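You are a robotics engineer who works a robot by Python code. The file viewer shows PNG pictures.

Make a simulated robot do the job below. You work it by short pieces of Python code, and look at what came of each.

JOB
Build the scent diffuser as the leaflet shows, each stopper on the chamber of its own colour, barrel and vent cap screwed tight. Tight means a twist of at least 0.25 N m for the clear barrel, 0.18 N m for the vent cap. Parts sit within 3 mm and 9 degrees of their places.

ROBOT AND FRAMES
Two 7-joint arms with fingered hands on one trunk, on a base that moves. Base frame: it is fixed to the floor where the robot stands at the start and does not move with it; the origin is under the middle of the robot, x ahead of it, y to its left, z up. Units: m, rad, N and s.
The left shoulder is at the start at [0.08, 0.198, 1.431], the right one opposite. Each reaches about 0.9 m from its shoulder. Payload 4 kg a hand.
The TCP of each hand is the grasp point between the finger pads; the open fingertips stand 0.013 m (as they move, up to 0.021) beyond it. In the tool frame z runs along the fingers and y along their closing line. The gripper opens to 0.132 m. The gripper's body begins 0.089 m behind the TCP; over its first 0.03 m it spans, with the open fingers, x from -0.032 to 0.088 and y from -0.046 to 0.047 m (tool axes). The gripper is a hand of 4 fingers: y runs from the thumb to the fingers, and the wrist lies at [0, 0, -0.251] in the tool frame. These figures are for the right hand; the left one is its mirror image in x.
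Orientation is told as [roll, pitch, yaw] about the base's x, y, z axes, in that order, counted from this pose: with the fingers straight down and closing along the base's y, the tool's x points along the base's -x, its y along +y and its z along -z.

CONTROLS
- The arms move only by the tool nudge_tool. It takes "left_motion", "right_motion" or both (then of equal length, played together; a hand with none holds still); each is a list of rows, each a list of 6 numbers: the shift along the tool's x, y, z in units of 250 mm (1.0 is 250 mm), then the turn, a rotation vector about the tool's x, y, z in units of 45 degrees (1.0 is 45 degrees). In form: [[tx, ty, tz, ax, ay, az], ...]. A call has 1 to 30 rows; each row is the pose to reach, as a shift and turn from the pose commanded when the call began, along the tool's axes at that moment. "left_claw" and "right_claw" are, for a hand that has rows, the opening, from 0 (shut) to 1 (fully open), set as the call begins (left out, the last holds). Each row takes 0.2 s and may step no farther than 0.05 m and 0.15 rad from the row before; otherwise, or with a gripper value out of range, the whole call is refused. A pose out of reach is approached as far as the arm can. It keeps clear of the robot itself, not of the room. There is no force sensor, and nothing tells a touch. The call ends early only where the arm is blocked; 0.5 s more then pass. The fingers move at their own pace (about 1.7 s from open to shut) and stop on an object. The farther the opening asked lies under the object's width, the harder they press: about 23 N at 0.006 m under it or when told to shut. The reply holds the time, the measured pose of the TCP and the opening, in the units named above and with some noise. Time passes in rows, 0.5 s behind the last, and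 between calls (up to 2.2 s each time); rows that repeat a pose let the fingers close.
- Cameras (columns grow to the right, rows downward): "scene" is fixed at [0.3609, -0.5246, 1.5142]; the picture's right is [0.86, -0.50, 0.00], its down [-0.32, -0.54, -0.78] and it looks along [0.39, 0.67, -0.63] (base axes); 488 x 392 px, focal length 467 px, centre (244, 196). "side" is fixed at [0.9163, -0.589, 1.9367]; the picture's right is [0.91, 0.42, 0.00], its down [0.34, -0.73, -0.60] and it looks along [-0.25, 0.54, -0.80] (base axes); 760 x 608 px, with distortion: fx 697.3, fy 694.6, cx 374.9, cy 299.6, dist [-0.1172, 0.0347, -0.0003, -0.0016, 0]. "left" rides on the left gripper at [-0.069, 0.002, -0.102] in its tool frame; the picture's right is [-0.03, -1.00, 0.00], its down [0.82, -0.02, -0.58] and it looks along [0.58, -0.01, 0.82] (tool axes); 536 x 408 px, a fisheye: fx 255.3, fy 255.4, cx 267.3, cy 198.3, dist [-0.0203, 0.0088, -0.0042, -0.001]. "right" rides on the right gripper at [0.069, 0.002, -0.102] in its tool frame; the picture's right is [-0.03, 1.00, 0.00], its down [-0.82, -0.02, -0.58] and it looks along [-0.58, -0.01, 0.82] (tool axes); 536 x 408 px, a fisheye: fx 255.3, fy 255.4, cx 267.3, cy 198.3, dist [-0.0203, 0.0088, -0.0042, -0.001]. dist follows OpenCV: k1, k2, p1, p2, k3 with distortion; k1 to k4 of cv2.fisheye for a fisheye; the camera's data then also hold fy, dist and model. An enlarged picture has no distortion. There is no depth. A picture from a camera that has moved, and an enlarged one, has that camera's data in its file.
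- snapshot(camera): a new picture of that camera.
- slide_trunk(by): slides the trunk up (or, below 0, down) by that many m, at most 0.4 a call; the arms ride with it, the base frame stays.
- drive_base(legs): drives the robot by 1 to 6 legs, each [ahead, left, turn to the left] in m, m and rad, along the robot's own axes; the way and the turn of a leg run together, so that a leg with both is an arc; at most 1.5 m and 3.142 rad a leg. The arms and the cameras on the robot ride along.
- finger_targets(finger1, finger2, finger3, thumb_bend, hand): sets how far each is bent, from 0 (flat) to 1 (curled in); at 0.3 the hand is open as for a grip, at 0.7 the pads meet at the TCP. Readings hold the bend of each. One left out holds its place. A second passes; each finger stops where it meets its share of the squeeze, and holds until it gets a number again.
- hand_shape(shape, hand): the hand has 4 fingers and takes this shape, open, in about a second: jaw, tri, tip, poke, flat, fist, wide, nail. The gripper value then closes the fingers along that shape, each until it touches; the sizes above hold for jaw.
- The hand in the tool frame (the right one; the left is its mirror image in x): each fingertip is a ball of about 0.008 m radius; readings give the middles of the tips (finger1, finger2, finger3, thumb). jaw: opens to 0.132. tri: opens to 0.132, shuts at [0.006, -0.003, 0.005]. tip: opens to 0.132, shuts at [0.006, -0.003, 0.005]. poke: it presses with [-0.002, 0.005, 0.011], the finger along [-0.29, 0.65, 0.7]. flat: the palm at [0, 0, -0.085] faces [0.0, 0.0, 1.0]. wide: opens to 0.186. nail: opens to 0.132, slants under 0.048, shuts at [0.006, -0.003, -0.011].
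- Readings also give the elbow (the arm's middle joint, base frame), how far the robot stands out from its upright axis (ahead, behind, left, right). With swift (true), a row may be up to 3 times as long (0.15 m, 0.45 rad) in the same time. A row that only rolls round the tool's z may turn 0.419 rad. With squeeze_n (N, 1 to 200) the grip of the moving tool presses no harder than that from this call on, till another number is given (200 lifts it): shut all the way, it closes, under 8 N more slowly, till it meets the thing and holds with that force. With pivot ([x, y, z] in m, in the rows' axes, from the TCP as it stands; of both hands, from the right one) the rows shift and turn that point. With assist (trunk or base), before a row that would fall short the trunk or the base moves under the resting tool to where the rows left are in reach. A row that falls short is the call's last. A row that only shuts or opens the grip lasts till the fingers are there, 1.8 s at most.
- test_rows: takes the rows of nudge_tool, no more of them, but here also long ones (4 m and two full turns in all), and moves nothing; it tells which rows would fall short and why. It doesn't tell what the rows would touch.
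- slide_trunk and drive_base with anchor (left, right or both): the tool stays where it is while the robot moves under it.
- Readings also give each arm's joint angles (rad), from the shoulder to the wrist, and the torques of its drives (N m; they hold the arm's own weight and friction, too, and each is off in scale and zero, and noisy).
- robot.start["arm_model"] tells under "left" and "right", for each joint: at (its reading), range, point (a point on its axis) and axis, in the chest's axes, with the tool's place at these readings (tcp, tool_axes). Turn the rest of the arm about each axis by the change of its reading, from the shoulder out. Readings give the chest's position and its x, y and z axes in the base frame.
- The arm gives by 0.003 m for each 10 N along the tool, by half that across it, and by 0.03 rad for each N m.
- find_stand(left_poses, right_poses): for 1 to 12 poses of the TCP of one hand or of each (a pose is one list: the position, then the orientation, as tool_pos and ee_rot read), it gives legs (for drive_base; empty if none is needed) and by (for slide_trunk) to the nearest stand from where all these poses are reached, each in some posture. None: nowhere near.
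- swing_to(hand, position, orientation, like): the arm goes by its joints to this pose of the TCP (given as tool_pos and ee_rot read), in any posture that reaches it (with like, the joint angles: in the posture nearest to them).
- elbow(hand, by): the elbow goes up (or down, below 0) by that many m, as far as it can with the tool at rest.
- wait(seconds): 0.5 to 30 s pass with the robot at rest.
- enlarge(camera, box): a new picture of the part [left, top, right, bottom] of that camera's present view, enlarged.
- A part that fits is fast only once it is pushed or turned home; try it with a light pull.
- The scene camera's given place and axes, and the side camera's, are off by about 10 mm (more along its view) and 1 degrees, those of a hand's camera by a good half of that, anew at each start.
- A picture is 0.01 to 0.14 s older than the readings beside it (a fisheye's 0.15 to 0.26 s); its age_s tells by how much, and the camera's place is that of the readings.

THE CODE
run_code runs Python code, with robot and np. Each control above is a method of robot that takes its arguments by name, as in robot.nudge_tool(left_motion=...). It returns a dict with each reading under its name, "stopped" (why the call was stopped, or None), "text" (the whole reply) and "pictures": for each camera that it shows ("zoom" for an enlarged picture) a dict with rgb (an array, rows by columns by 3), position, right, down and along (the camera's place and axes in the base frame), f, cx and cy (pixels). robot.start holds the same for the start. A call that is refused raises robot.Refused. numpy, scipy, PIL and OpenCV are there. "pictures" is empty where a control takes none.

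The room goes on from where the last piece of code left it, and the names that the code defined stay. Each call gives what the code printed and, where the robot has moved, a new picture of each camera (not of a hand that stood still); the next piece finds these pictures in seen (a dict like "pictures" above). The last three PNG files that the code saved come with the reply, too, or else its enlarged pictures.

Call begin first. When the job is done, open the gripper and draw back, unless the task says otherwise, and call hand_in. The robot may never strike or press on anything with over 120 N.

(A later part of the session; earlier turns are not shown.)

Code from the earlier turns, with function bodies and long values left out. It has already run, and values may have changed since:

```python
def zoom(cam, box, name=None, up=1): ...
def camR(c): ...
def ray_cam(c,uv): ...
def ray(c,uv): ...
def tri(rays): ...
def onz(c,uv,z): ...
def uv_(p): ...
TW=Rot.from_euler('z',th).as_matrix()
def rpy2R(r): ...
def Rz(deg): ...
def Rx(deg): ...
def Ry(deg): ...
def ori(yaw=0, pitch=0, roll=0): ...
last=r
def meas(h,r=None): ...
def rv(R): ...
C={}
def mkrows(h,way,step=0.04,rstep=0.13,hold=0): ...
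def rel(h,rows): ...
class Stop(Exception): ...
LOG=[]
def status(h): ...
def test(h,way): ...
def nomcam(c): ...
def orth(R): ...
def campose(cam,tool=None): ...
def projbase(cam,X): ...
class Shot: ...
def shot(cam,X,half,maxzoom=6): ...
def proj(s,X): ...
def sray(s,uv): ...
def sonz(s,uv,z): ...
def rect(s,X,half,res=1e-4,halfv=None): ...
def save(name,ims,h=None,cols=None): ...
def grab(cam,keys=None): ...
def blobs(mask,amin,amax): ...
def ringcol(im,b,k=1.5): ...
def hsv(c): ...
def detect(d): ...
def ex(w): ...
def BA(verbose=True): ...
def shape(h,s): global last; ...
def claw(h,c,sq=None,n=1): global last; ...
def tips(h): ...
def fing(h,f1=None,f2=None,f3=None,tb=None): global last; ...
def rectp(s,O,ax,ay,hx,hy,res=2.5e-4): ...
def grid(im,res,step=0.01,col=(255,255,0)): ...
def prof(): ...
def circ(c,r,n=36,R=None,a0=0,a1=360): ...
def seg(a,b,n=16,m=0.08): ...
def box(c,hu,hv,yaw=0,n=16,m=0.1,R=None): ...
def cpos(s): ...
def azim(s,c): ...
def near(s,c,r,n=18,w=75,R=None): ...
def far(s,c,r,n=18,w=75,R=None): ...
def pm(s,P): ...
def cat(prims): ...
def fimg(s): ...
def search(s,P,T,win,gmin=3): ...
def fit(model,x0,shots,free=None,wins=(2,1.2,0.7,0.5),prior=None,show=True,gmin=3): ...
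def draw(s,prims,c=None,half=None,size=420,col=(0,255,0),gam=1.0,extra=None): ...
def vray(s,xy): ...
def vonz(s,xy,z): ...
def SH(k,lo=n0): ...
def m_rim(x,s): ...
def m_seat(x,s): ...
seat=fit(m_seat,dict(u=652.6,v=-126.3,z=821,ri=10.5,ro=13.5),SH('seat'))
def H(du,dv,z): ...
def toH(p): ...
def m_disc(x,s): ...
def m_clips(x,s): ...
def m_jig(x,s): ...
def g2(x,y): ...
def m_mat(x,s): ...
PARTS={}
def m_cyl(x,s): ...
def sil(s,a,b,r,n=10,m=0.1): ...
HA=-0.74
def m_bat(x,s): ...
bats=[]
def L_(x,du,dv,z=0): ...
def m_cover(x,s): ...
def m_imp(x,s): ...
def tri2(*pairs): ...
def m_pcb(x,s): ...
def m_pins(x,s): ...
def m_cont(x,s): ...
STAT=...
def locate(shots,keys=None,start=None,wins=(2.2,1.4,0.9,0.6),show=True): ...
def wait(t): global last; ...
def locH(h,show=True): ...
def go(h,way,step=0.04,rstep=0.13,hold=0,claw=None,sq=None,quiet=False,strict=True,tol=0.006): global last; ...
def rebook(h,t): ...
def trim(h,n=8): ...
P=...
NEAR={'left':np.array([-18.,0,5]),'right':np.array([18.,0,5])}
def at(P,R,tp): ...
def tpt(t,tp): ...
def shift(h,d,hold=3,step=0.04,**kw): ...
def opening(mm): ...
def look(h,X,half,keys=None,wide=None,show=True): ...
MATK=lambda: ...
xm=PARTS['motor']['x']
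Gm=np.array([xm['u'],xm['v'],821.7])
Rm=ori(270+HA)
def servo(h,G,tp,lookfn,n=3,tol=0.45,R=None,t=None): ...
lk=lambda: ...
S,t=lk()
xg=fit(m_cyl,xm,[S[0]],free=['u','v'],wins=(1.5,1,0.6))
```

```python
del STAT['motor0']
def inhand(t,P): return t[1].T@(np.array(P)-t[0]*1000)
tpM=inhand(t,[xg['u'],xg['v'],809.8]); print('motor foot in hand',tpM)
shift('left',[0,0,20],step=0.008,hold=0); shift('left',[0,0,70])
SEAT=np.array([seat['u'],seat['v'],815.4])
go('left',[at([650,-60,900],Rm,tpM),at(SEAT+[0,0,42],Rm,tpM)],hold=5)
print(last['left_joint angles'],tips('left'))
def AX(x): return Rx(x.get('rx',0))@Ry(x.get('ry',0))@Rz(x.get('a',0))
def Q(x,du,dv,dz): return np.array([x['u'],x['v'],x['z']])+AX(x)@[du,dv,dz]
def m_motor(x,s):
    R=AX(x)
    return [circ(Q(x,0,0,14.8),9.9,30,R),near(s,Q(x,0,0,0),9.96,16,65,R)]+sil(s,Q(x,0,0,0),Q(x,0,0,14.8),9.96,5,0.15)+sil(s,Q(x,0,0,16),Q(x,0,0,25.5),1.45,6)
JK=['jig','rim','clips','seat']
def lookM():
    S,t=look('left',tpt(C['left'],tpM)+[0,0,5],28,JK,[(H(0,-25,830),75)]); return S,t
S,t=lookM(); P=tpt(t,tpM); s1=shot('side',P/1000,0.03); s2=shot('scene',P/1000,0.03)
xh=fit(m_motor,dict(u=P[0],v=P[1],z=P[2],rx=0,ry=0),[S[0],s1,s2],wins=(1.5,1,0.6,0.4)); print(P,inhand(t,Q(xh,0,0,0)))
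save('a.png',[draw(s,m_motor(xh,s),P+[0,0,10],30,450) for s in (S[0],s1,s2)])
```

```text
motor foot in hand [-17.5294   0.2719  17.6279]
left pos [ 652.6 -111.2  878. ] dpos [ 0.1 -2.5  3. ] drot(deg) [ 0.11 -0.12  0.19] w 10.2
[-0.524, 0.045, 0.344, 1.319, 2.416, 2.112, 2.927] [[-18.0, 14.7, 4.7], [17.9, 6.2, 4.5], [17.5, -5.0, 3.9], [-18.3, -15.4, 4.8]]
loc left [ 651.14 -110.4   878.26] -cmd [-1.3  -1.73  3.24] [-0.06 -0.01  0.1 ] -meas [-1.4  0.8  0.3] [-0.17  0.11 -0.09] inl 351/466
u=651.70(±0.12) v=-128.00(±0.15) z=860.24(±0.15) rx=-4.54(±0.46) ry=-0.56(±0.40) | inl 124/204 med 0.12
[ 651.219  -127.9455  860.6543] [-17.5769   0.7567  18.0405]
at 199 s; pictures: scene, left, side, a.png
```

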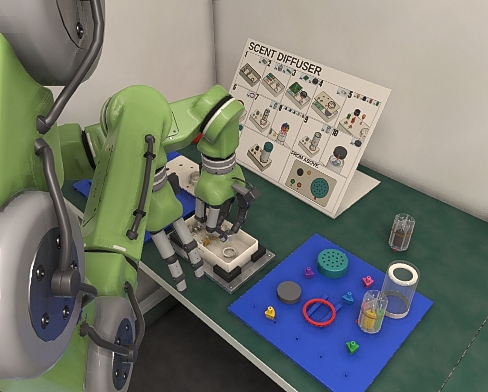

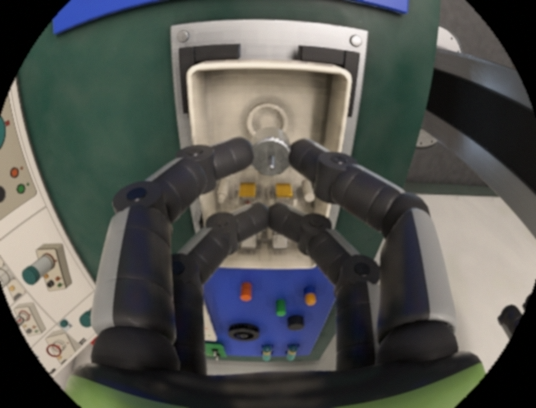

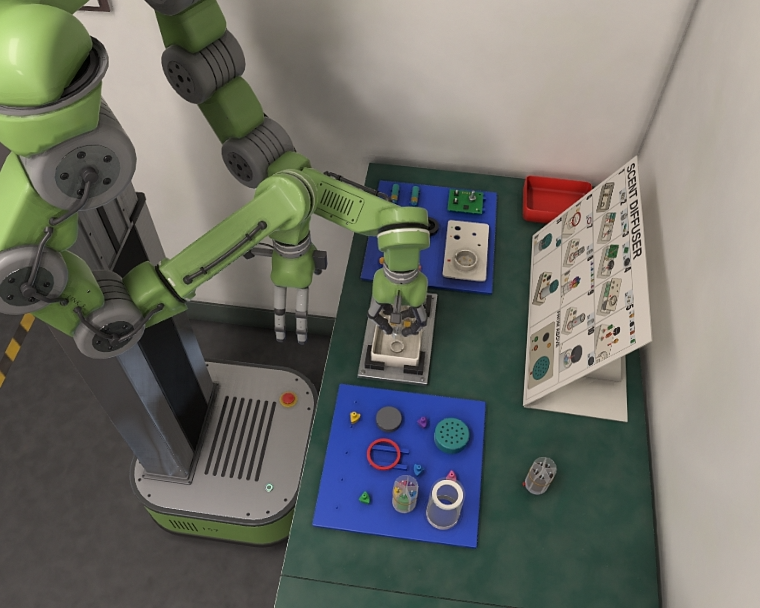

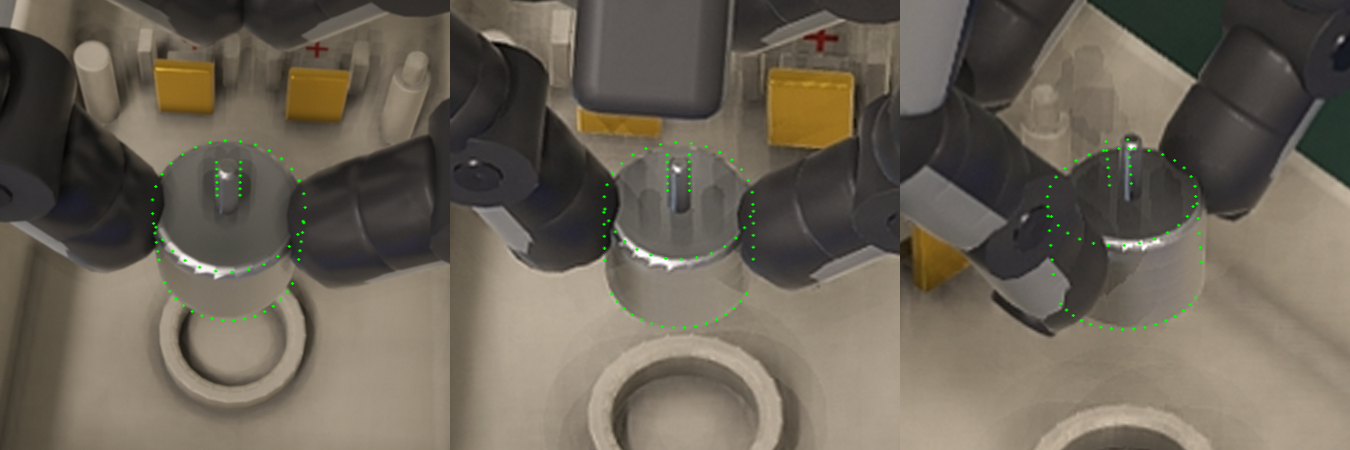

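```python
xh=fit(m_motor,dict(u=P[0],v=P[1],z=P[2],rx=0,ry=0),[S[0],s1,s2],wins=(0.8,0.6,0.4),prior=dict(rx=0.3,ry=0.3)); print(inhand(t,Q(xh,0,0,0)))
def seeM():
    S,t=lookM(); P=tpt(t,tpM); s1=shot('side',P/1000,0.03); s2=shot('scene',P/1000,0.03)
    xh=fit(m_motor,dict(u=P[0],v=P[1],z=P[2],rx=0,ry=0),[S[0],s1,s2],wins=(1.0,0.6,0.4),prior=dict(rx=0.3,ry=0.3))
    F=Q(xh,0,0,0); print('foot-seat',(F-SEAT).round(2),'inhand',inhand(t,F).round(2),'tips',tips('left'))
    save('a.png',[draw(s,m_motor(xh,s),F+[0,0,14],50,500,extra=m_seat(seat,s)) for s in (S[0],s1,s2)])
    return F
shift('left',SEAT+[0,0,20]-Q(xh,0,0,0),step=0.01,hold=5); F=seeM()
shift('left',SEAT+[0,0,9]-F,step=0.004,hold=5); F=seeM()
```

```text
u=651.42(±0.07) v=-127.29(±0.12) z=860.07(±0.19) rx=-0.12(±0.34) ry=0.04(±0.24) | inl 135/204 med 0.10
[-16.8754   0.4658  18.2106]
loc left [ 652.68 -108.87  852.44] -cmd [-0.83 -1.3   2.08] [0.07 0.02 0.18] -meas [0.1 0.1 0. ] [-0.05  0.14 -0.01] inl 240/371
u=653.02(±0.08) v=-126.42(±0.12) z=835.78(±0.16) rx=0.25(±0.37) ry=0.31(±0.33) | inl 149/204 med 0.11
foot-seat [ 0.54 -0.23 20.38] inhand [-17.57   0.52  16.64] tips [[-18.0, 14.7, 4.7], [17.9, 6.2, 4.5], [17.5, -5.0, 3.9], [-18.3, -15.4, 4.8]]
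loc left [ 652.62 -107.72  841.  ] -cmd [-0.35 -0.38  2.02] [0.05 0.16 0.22] -meas [-0.3 -0.6  0.2] [-0.06  0.28  0.03] inl 204/365
u=652.83(±0.07) v=-125.20(±0.10) z=824.26(±0.15) rx=0.37(±0.40) ry=0.37(±0.27) | inl 149/204 med 0.08
foot-seat [0.34 0.99 8.86] inhand [-17.49   0.41  16.73] tips [[-18.0, 14.7, 4.7], [17.9, 6.2, 4.5], [17.5, -5.0, 3.9], [-18.3, -15.4, 4.8]]
at 202 s; pictures: scene, left, side, a.png
```

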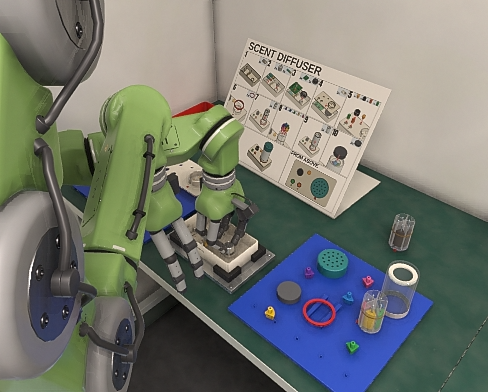

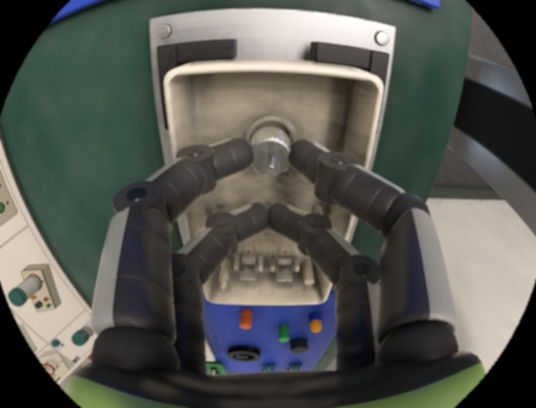

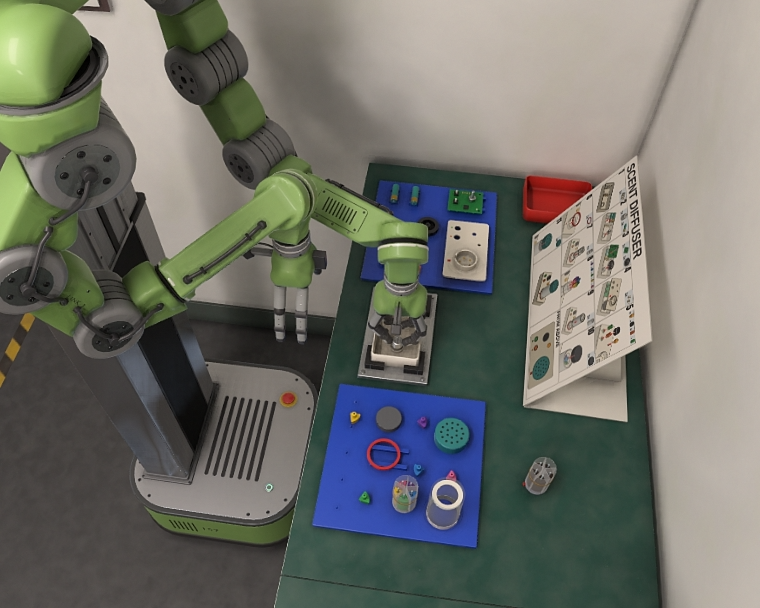

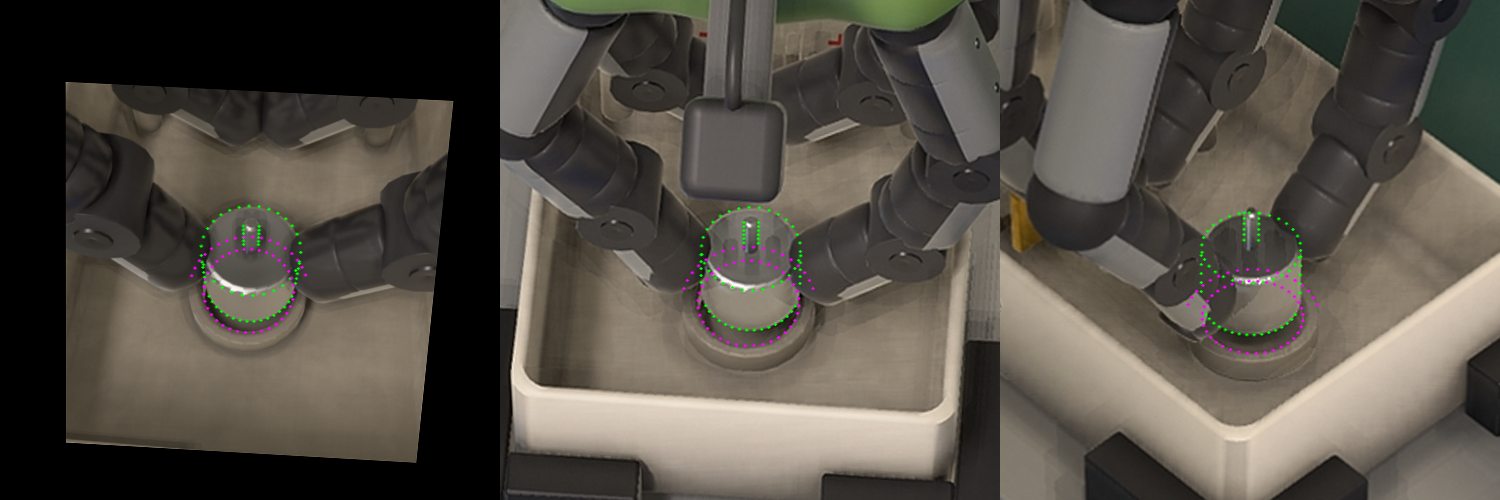

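```python
tpM=np.array([-17.5,0.45,16.7])
shift('left',[-0.34,-1.0,-2.5],step=0.002,hold=5); F=seeM()
e=SEAT-F
if np.abs(e[:2]).max()>0.3:
    shift('left',[e[0],e[1],-0.5],hold=5); F=seeM(); e=SEAT-F
if np.abs(e[:2]).max()<0.45:
    shift('left',[e[0]*0.5,e[1]*0.5,-3.5],step=0.001,hold=4); F=seeM()
```

```text
loc left [ 652.38 -109.5   838.15] -cmd [-0.25 -1.15  1.67] [0.16 0.24 0.2 ] -meas [ 0.2 -0.5 -0.2] [0.05 0.36 0.01] inl 184/356
u=652.50(±0.08) v=-126.80(±0.09) z=821.42(±0.13) rx=0.44(±0.44) ry=0.48(±0.30) | inl 141/204 med 0.10
foot-seat [ 0.01 -0.61  6.02] inhand [-17.35   0.35  16.68] tips [[-18.0, 14.7, 4.7], [17.9, 6.2, 4.5], [17.5, -5.0, 3.9], [-18.3, -15.4, 4.8]]
loc left [ 652.74 -108.69  836.63] -cmd [ 0.13 -0.95  0.65] [0.2  0.15 0.24] -meas [-0.5  0.5  0.9] [0.09 0.26 0.05] inl 210/363
u=652.76(±0.09) v=-125.97(±0.11) z=819.58(±0.13) rx=0.15(±0.35) ry=0.83(±0.31) | inl 125/204 med 0.12
foot-seat [0.28 0.23 4.18] inhand [-17.34   0.22  16.99] tips [[-18.0, 14.7, 4.7], [17.9, 6.2, 4.5], [17.5, -5.0, 3.9], [-18.3, -15.4, 4.8]]
loc left [ 652.07 -107.78  834.13] -cmd [-0.4   0.07  1.65] [0.04 0.31 0.23] -meas [-0.2  0.4  0.4] [-0.01  0.54  0.16] inl 174/361
u=652.11(±0.09) v=-125.41(±0.13) z=816.86(±0.16) rx=-1.23(±0.47) ry=0.50(±0.31) | inl 132/204 med 0.11
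foot-seat [-0.37  0.79  1.46] inhand [-17.64   0.29  17.25] tips [[-18.0, 14.7, 4.7], [17.9, 6.2, 4.5], [17.5, -5.0, 3.9], [-18.3, -15.4, 4.8]]
at 207 s; pictures: scene, left, side, a.png
```

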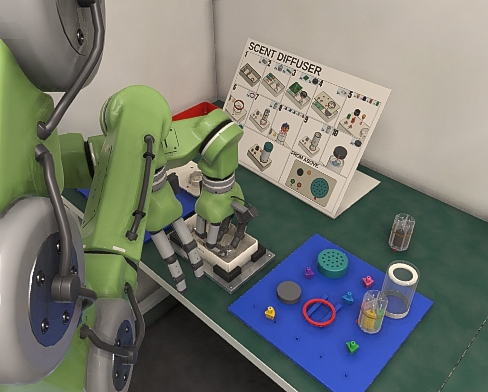

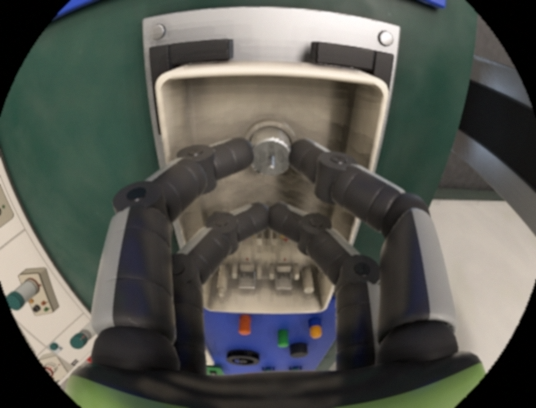

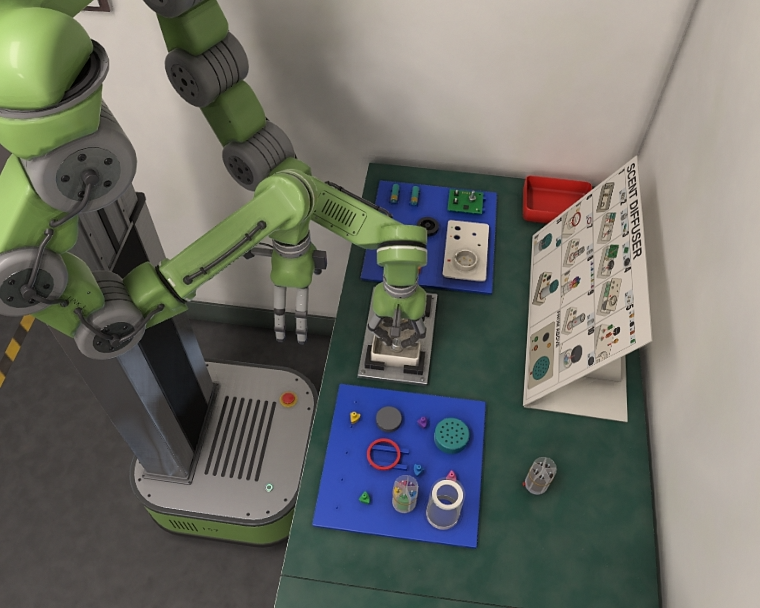

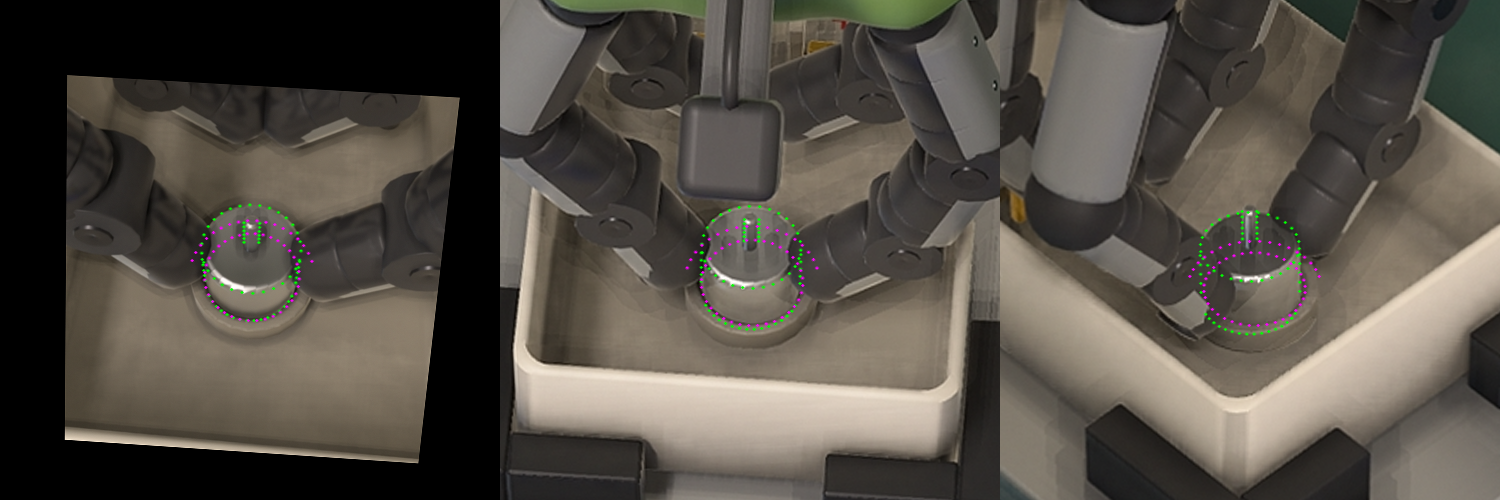

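```python
AM=robot.start['arm_model']
def jac(h,r=None):
    r=r or last; m=AM[h]; q=np.array(r[h+'_joint angles'])-m['at']; R=np.eye(3); t=np.zeros(3); A=[];Pp=[]
    for i in range(7):
        a=R@m['axis'][i]; p=R@m['point'][i]+t; A.append(a);Pp.append(p); Ri=ex(a*q[i]); R=Ri@R; t=Ri@(t-p)+p
    tcp=R@m['tcp']+t; W=TW.T@np.array(r['chest axes']).T
    return np.array([np.r_[W@np.cross(a,tcp-p),W@a] for a,p in zip(A,Pp)]).T
def torq(h,n=3):
    L=[np.array(last[h+'_joint torques'])]
    for i in range(n-1): L.append(np.array(robot.wait(seconds=0.5)[h+'_joint torques']))
    return np.mean(L,0)
def force(h,t0,n=2):
    """force the hand puts on the world (work frame), from the change of the drive torques"""
    d=torq(h,n)-t0; J=jac(h); w=1/np.array([.4,.4,.4,.4,.06,.06,.06])
    A=np.vstack([(J.T*w[:,None]),np.c_[np.zeros((3,3)),np.eye(3)/0.5]]); return np.linalg.lstsq(A,np.r_[d*w,0,0,0],rcond=None)[0]
t0=torq('left')
for i in range(2):
    shift('left',[0.1,-0.3 if i==0 else 0,-2.2],step=0.001,hold=4); print('F',force('left',t0).round(2)); F=seeM()
```

```text
F [-0.82 -1.31 -2.06  0.04  0.07 -0.05]
loc left [ 652.3  -109.17  832.62] -cmd [-0.27 -1.01  2.34] [0.44 0.15 0.28] -meas [0.4 0.3 0.3] [0.56 0.67 0.21] inl 177/367
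u=652.63(±0.10) v=-125.97(±0.11) z=815.26(±0.18) rx=-0.01(±0.25) ry=0.69(±0.37) | inl 113/204 med 0.14
foot-seat [ 0.14  0.23 -0.14] inhand [-16.93   0.5   17.24] tips [[-18.1, 15.1, 5.8], [17.9, 6.2, 4.5], [17.5, -5.0, 3.9], [-18.3, -15.4, 4.8]]
F [ 1.06 -1.25 -6.    0.04  0.17 -0.02]
loc left [ 652.29 -109.04  832.43] -cmd [-0.38 -0.89  4.35] [ 0.   -0.44  0.22] -meas [-0.1  0.6  0.4] [0.29 0.19 0.2 ] inl 158/376
u=652.47(±0.09) v=-126.47(±0.12) z=815.47(±0.17) rx=-0.09(±0.33) ry=0.23(±0.30) | inl 131/204 med 0.12
foot-seat [-0.02 -0.28  0.07] inhand [-17.43   0.21  16.96] tips [[-18.1, 15.1, 5.8], [17.9, 6.2, 4.5], [17.5, -5.0, 3.9], [-18.3, -15.4, 4.8]]
at 212 s; pictures: scene, side, a.png
```

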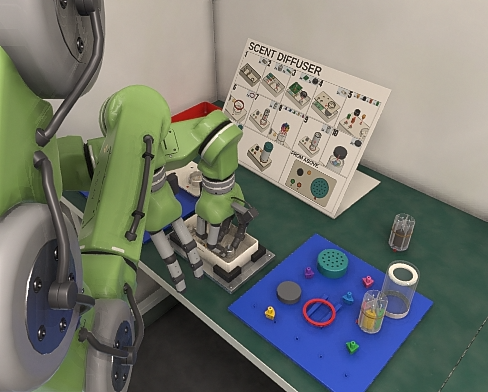

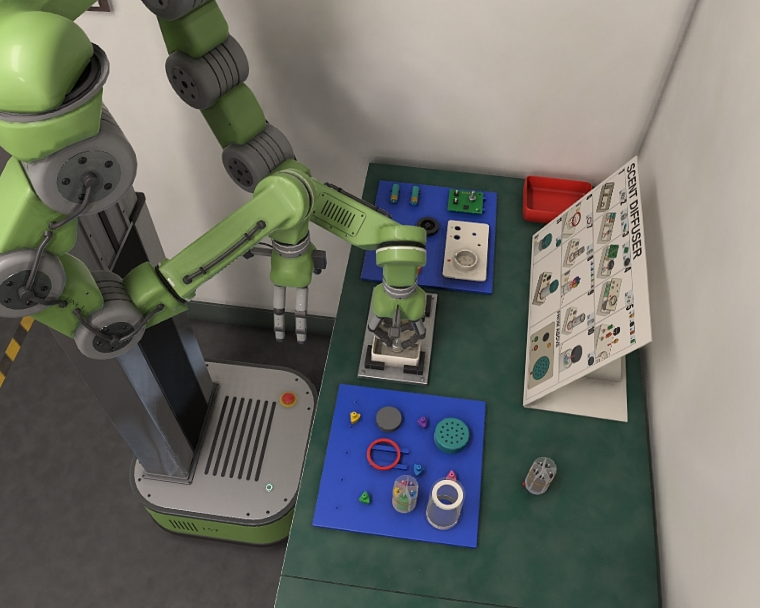

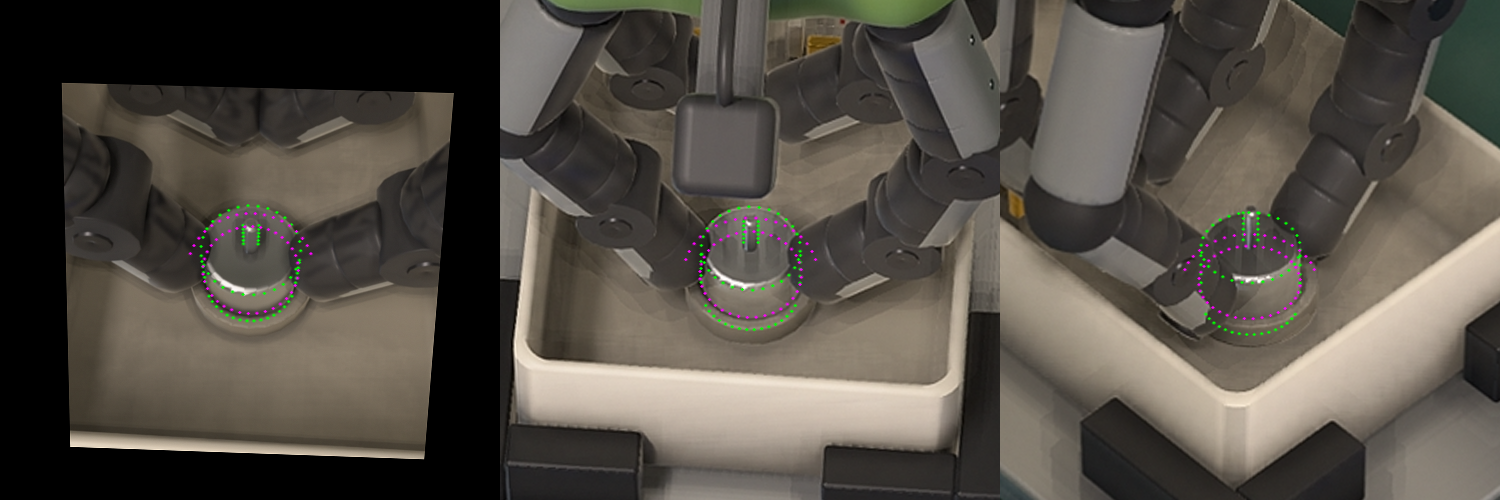

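```python
shift('left',[0,0,4.0],step=0.001,hold=4); print('F',force('left',t0).round(2)); F=seeM()
shift('left',[0,0,1.8],step=0.001,hold=4); print('F',force('left',t0).round(2)); F=seeM()
```

```text
F [-0.32 -0.4   1.46  0.   -0.04  0.  ]
loc left [ 651.83 -108.31  833.32] -cmd [-0.84 -0.16  1.24] [-0.09 -0.38  0.19] -meas [-0.2  0.3 -0.8] [-0.14 -0.09  0.12] inl 190/359
u=652.15(±0.12) v=-125.80(±0.16) z=816.37(±0.17) rx=-0.15(±0.45) ry=1.85(±0.45) | inl 130/204 med 0.12
foot-seat [-0.34  0.4   0.97] inhand [-17.46   0.37  16.97] tips [[-18.1, 15.1, 5.8], [17.9, 6.2, 4.5], [17.5, -5.0, 3.9], [-18.3, -15.4, 4.8]]
F [ 1.23 -1.42  1.34  0.17  0.1  -0.02]
loc left [ 652.61 -108.14  835.  ] -cmd [-0.06  0.01  1.12] [-0.16 -0.25  0.22] -meas [-0.8  1.1 -1.2] [-0.21 -0.02  0.15] inl 214/379
u=652.88(±0.10) v=-125.66(±0.11) z=818.06(±0.15) rx=-0.03(±0.26) ry=1.62(±0.37) | inl 131/204 med 0.13
foot-seat [0.39 0.54 2.66] inhand [-17.47   0.35  16.99] tips [[-18.1, 15.1, 5.8], [17.9, 6.2, 4.5], [17.5, -5.0, 3.9], [-18.3, -15.4, 4.8]]
at 216 s; pictures: scene, side, a.png
```

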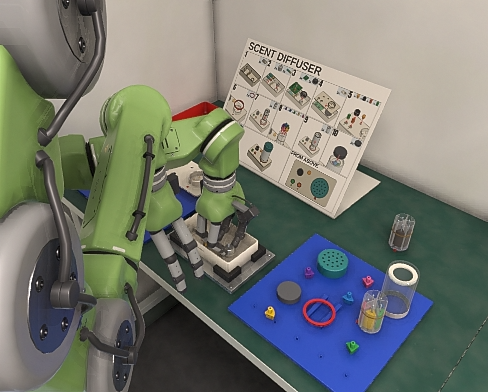

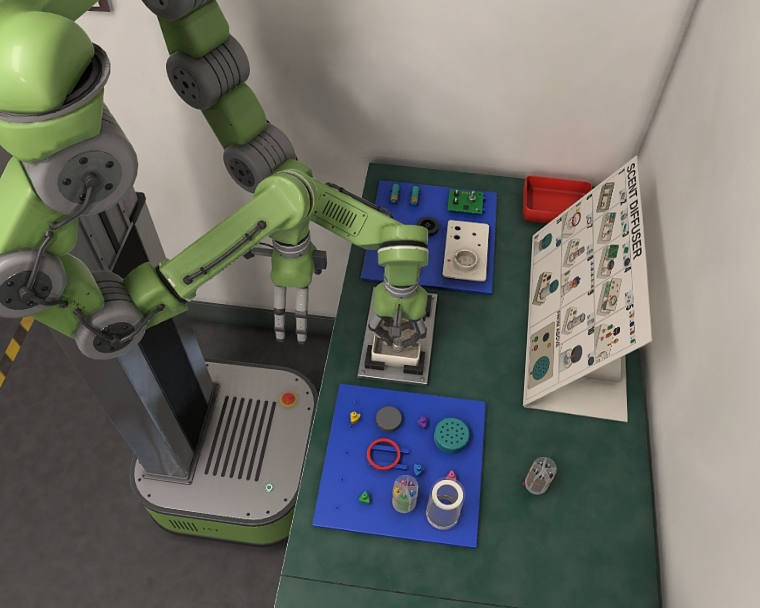

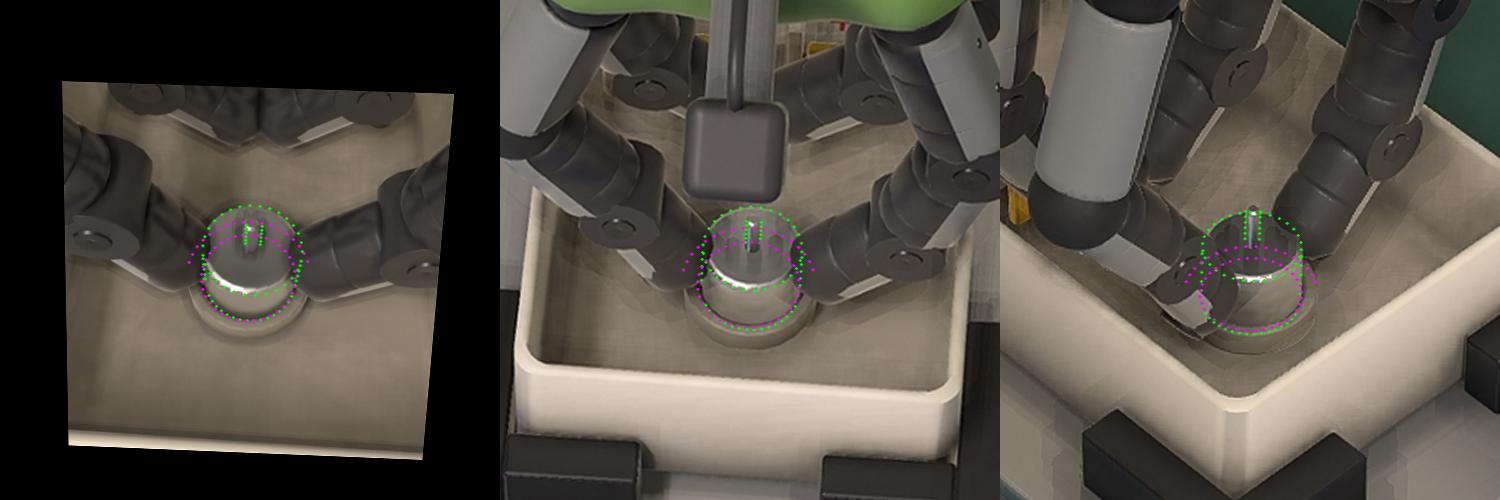

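```python
shift('left',[-0.3,-0.4,-3.3],step=0.001,hold=4)
claw('left',opening(21)); print(tips('left'))
shift('left',[0,0,13],step=0.003,hold=3)
claw('left',opening(1.5),sq=8); wait(0.5); print(tips('left'),last['left_grip_width'])
def seeM2():
    S,t=look('left',SEAT+[0,0,15],28,JK,[(H(0,-25,830),75)]); s1=shot('side',(SEAT+[0,0,15])/1000,0.03); s2=shot('scene',(SEAT+[0,0,15])/1000,0.03)
    xh=fit(m_motor,dict(u=SEAT[0],v=SEAT[1],z=SEAT[2],rx=0,ry=0),[S[0],s1,s2],wins=(1.5,1.0,0.6,0.4),prior=dict(rx=0.3,ry=0.3))
    F=Q(xh,0,0,0); print('foot-seat',(F-SEAT).round(2),'ball-seat',(tpt(t,NEAR['left'])-SEAT).round(2),tips('left'))
    save('a.png',[draw(s,m_motor(xh,s),F+[0,0,16],32,420) for s in (S[0],s1,s2)])
t0=torq('left'); seeM2()
```

```text
[[-18.0, 17.3, 5.1], [17.5, 10.3, 4.2], [17.5, -9.9, 4.8], [-18.4, -19.8, 4.0]]
[[-17.7, 11.3, 5.8], [18.1, 5.2, 6.3], [17.9, -5.2, 6.3], [-17.3, -6.6, 6.3]] 0.0001
loc left [ 654.41 -109.92  844.06] -cmd [ 2.04 -1.36  0.48] [0.1  0.46 0.03] -meas [ 0.6 -0.9 -0.1] [ 0.16  0.57 -0.04] inl 178/328
u=651.95(±0.09) v=-127.66(±0.13) z=817.24(±0.16) rx=-4.67(±0.58) ry=0.07(±0.28) | inl 114/204 med 0.13
foot-seat [-0.54 -1.46  1.84] ball-seat [ 1.67 -1.71 23.63] [[-17.7, 11.3, 5.8], [18.1, 5.2, 6.3], [17.9, -5.2, 6.3], [-17.3, -6.6, 6.3]]
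at 224 s; pictures: scene, left, side, a.png
```

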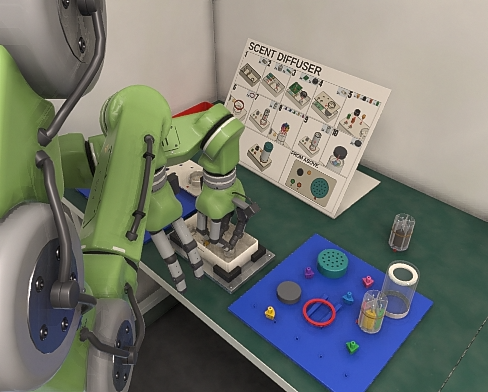

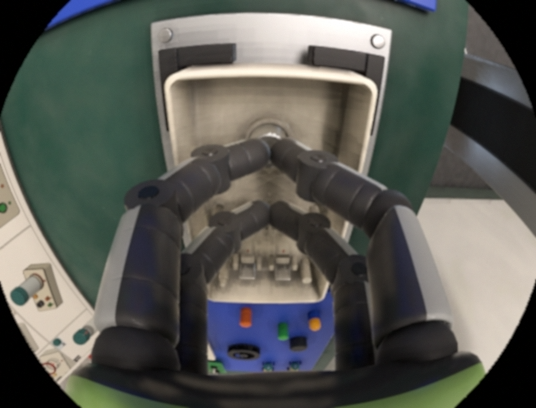

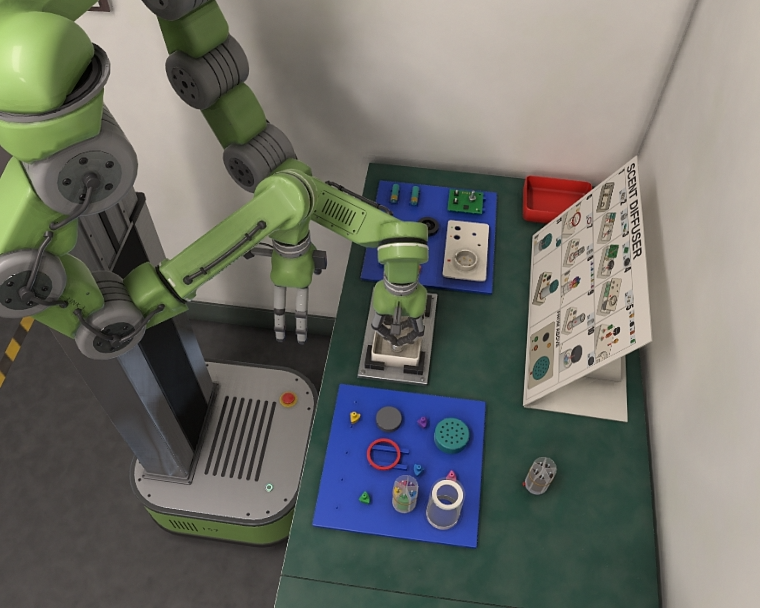

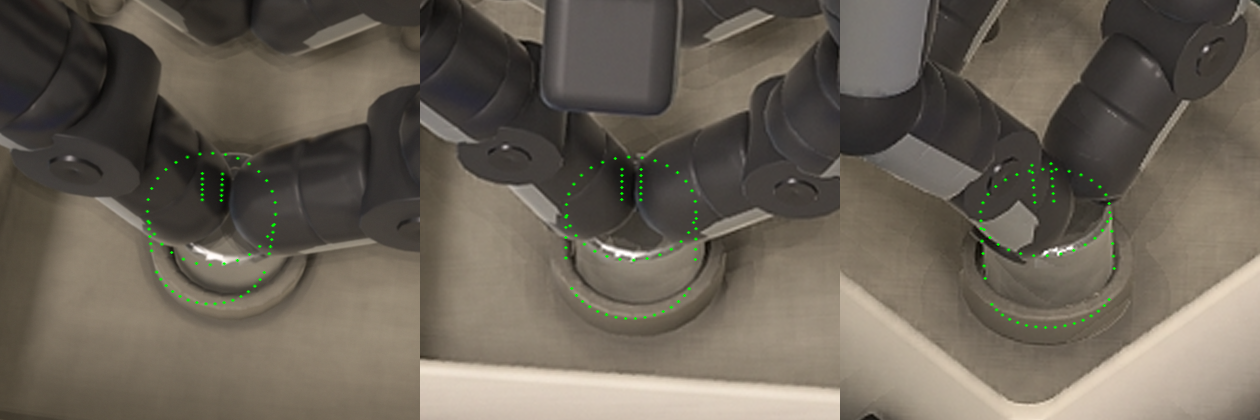

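```python
claw('left',opening(10)); shift('left',[0,0.3,2],hold=3); claw('left',opening(2.5),sq=8); wait(0.5)
t0=torq('left'); seeM2()
```

```text
loc left [ 651.73 -108.26  846.77] -cmd [-0.64 -0.01  1.19] [-0.44 -0.31  0.31] -meas [-0.2 -0.   0.8] [-0.38 -0.2   0.17] inl 202/370
u=652.74(±0.09) v=-124.39(±0.14) z=815.20(±0.20) rx=7.97(±0.48) ry=0.95(±0.36) | inl 110/204 med 0.12
foot-seat [ 0.25  1.81 -0.2 ] ball-seat [-0.86 -0.1  26.51] [[-17.5, 7.5, 5.4], [18.1, 7.7, 4.8], [17.9, -6.2, 4.7], [-18.0, -7.3, 5.1]]
at 228 s; pictures: scene, side, a.png
```

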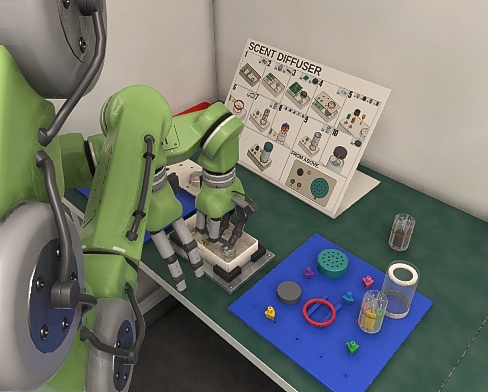

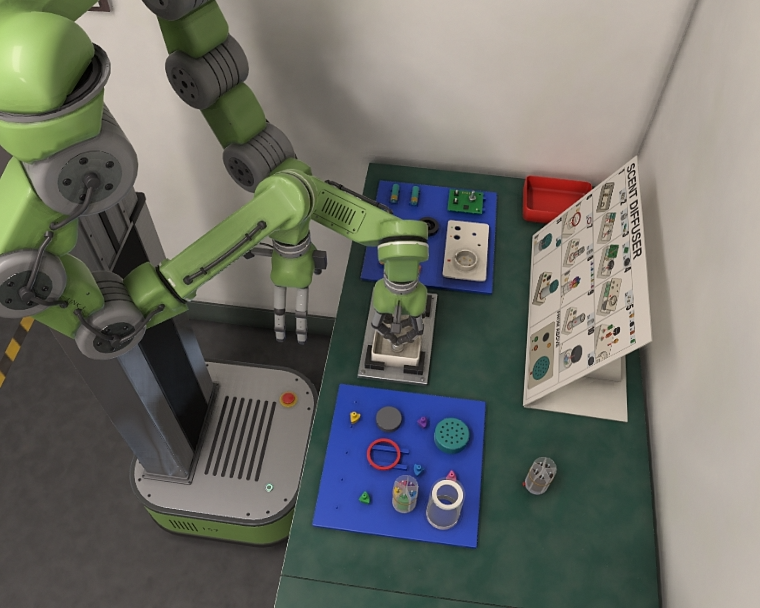

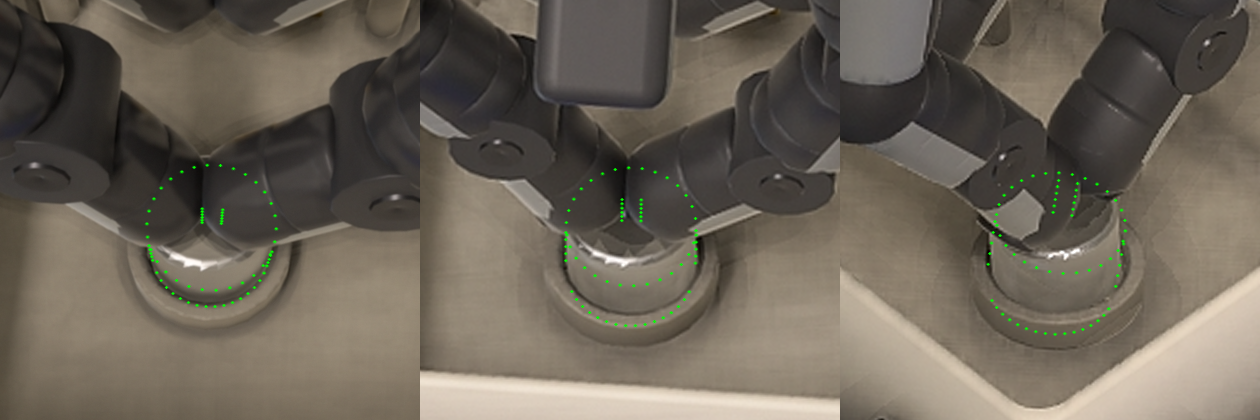

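```python
shift('left',[0.6,0,0],hold=1)
for i in range(4):
    shift('left',[0,0,-2.5],step=0.001,hold=3); f=force('left',t0); print('F',f.round(1),status('left'),tips('left'))
    if f[2]<-18: break
a=[shot('scene',(SEAT+[0,0,12])/1000,0.03)]
shift('left',[0,0,2.5*(i+1)-2.5],step=0.002,hold=3); claw('left',0,sq=10); wait(0.5); print('F',force('left',t0).round(1),status('left'),tips('left'))
a.append(shot('scene',(SEAT+[0,0,12])/1000,0.03))
shift('left',[0,0,2.5],step=0.001,hold=4); print('F',force('left',t0).round(1),status('left'),tips('left'))
a.append(shot('scene',(SEAT+[0,0,12])/1000,0.03))
x0=dict(u=SEAT[0],v=SEAT[1],z=SEAT[2])
save('a.png',[draw(s,[near(s,SEAT+[0,0,14.8],9.9)],SEAT+[0,0,12],24,450) for s in a])
```

```text
F [ 0.   0.2 -0.2 -0.  -0.1  0. ] left pos [ 652.2 -108.7  845.4] dpos [-0.8 -0.4  2.3] drot(deg) [-0.06 -0.11  0.13] w 0.0 [[-17.5, 7.5, 5.4], [17.7, 6.8, 5.1], [17.9, -6.2, 4.7], [-18.0, -7.3, 5.1]]
F [ 0.6  2.4 -2.7  0.1 -0.  -0. ] left pos [ 653.1 -109.7  844. ] dpos [ 0.1 -1.4  3.4] drot(deg) [-0.   -0.17  0.13] w 0.0 [[-17.8, 6.8, 4.0], [17.6, 5.9, 3.7], [17.5, -5.8, 3.7], [-18.8, -6.5, 3.8]]
F [ 2.8  2.1 -8.6  0.   0.1  0. ] left pos [ 653.  -109.7  843.8] dpos [ 0.  -1.5  5.7] drot(deg) [-0.35 -0.23  0.13] w 0.0 [[-18.0, 7.4, 4.0], [17.6, 5.9, 3.7], [17.5, -5.8, 3.7], [-18.8, -6.5, 3.8]]
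DEVIATION left pos [ 652.9 -110.   843.6] dpos [-0.  -1.8  8. ] drot(deg) [-0.41 -0.34  0.13] w 0.0
F [  1.7  -0.  -12.3   0.1  -0.1   0. ] left pos [ 652.9 -110.   843.6] dpos [-0.  -1.8  8. ] drot(deg) [-0.41 -0.34  0.13] w 0.0 [[-18.0, 7.4, 4.0], [17.6, 5.9, 3.7], [17.5, -5.8, 3.7], [-18.8, -5.9, 4.0]]
F [-0.2  4.1  0.3  0.2 -0.1 -0. ] left pos [ 652.6 -110.7  844.9] dpos [-0.3 -2.4  1.8] drot(deg) [-0.06  0.    0.02] w 0.0 [[-18.9, 6.0, 5.0], [17.6, 5.9, 3.7], [17.8, -4.8, 4.0], [-18.9, -6.4, 4.8]]
F [-2.2  3.3 -3.8 -0.1 -0.3 -0. ] left pos [ 652.9 -110.   849.1] dpos [-0.  -1.8  3.5] drot(deg) [-0.17 -0.17  0.19] w 0.0 [[-17.7, 4.1, 2.2], [17.6, 5.9, 3.7], [18.3, -5.7, 4.4], [-17.4, -4.4, 3.7]]
at 242 s; pictures: scene, side, a.png
```

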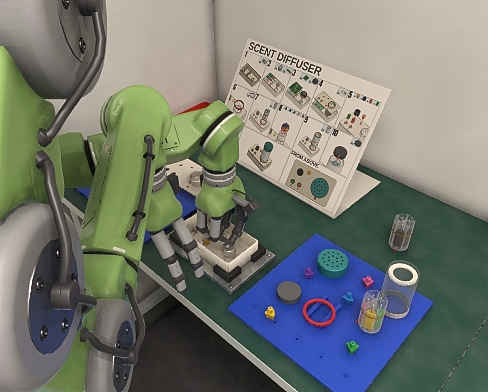

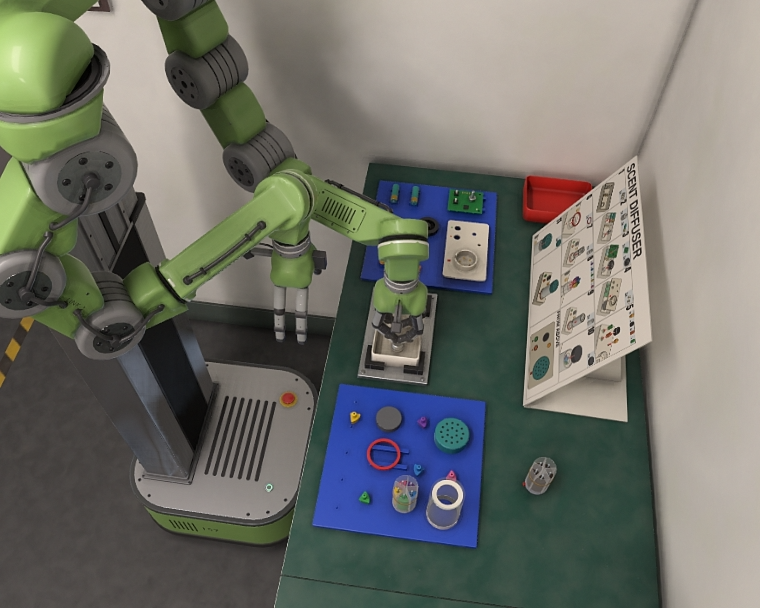

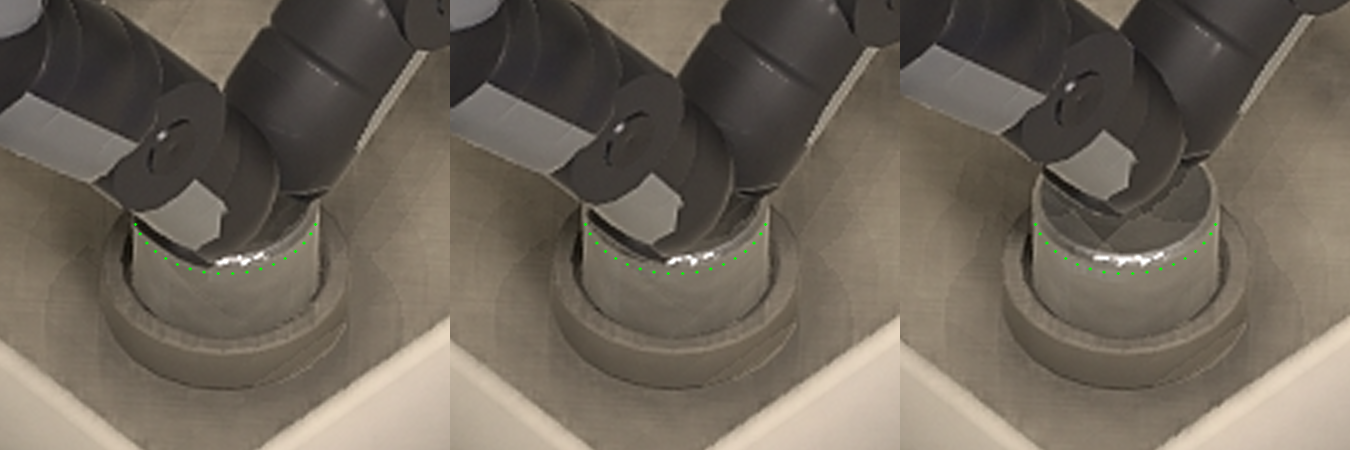

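```python
claw('left',opening(22)); 
print(status('left'))
Gs=SEAT+[0,0,12.9]
go('left',[at(Gs+[0.4,0.5,-1.3+5],Rm,NEAR['left'])],hold=2,step=0.004,quiet=True)
go('left',[at(Gs+[0.4,0.5,-1.3],Rm,NEAR['left'])],hold=4,step=0.002)
claw('left',0,sq=8); wait(1); t0=torq('left'); F=seeM()
shift('left',[0,0,2.8],step=0.001,hold=4); print('F',force('left',t0).round(2)); F=seeM()
```

```text
left pos [ 653.  -107.9  846.5] dpos [-0.   0.3  0.9] drot(deg) [ 0.17 -0.06  0.19] w 22.9
left pos [ 653.3 -109.6  836.7] dpos [ 0.2 -1.9  4.7] drot(deg) [-0.01 -0.57 -0.04] w 22.5
loc left [ 653.27 -109.34  835.47] -cmd [ 0.15 -1.64  3.47] [-0.14 -0.42  0.32] -meas [-0.6  0.5  0.1] [-0.08 -0.02  0.13] inl 191/361
u=653.60(±0.09) v=-126.72(±0.14) z=818.44(±0.22) rx=0.02(±0.28) ry=-0.05(±0.28) | inl 101/204 med 0.12
foot-seat [ 1.11 -0.53  3.04] inhand [-17.34   0.33  17.08] tips [[-18.0, 14.0, 4.4], [17.2, 6.2, 4.7], [18.1, -5.5, 4.0], [-19.1, -16.7, 5.0]]
F [-1.25 -0.62  1.34 -0.02 -0.13 -0.02]
loc left [ 652.77 -109.16  836.07] -cmd [-0.35 -1.46  1.27] [-0.27  0.03  0.28] -meas [0.1 0.1 0.3] [-0.27  0.26  0.15] inl 199/370
u=652.63(±0.09) v=-126.14(±0.15) z=819.65(±0.19) rx=0.56(±0.51) ry=-0.03(±0.27) | inl 114/204 med 0.12
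foot-seat [0.15 0.06 4.25] inhand [-16.9    0.    16.51] tips [[-18.0, 14.0, 4.4], [17.2, 6.2, 4.7], [18.1, -5.5, 4.0], [-19.1, -16.7, 5.0]]
at 252 s; pictures: scene, left, side, a.png
```

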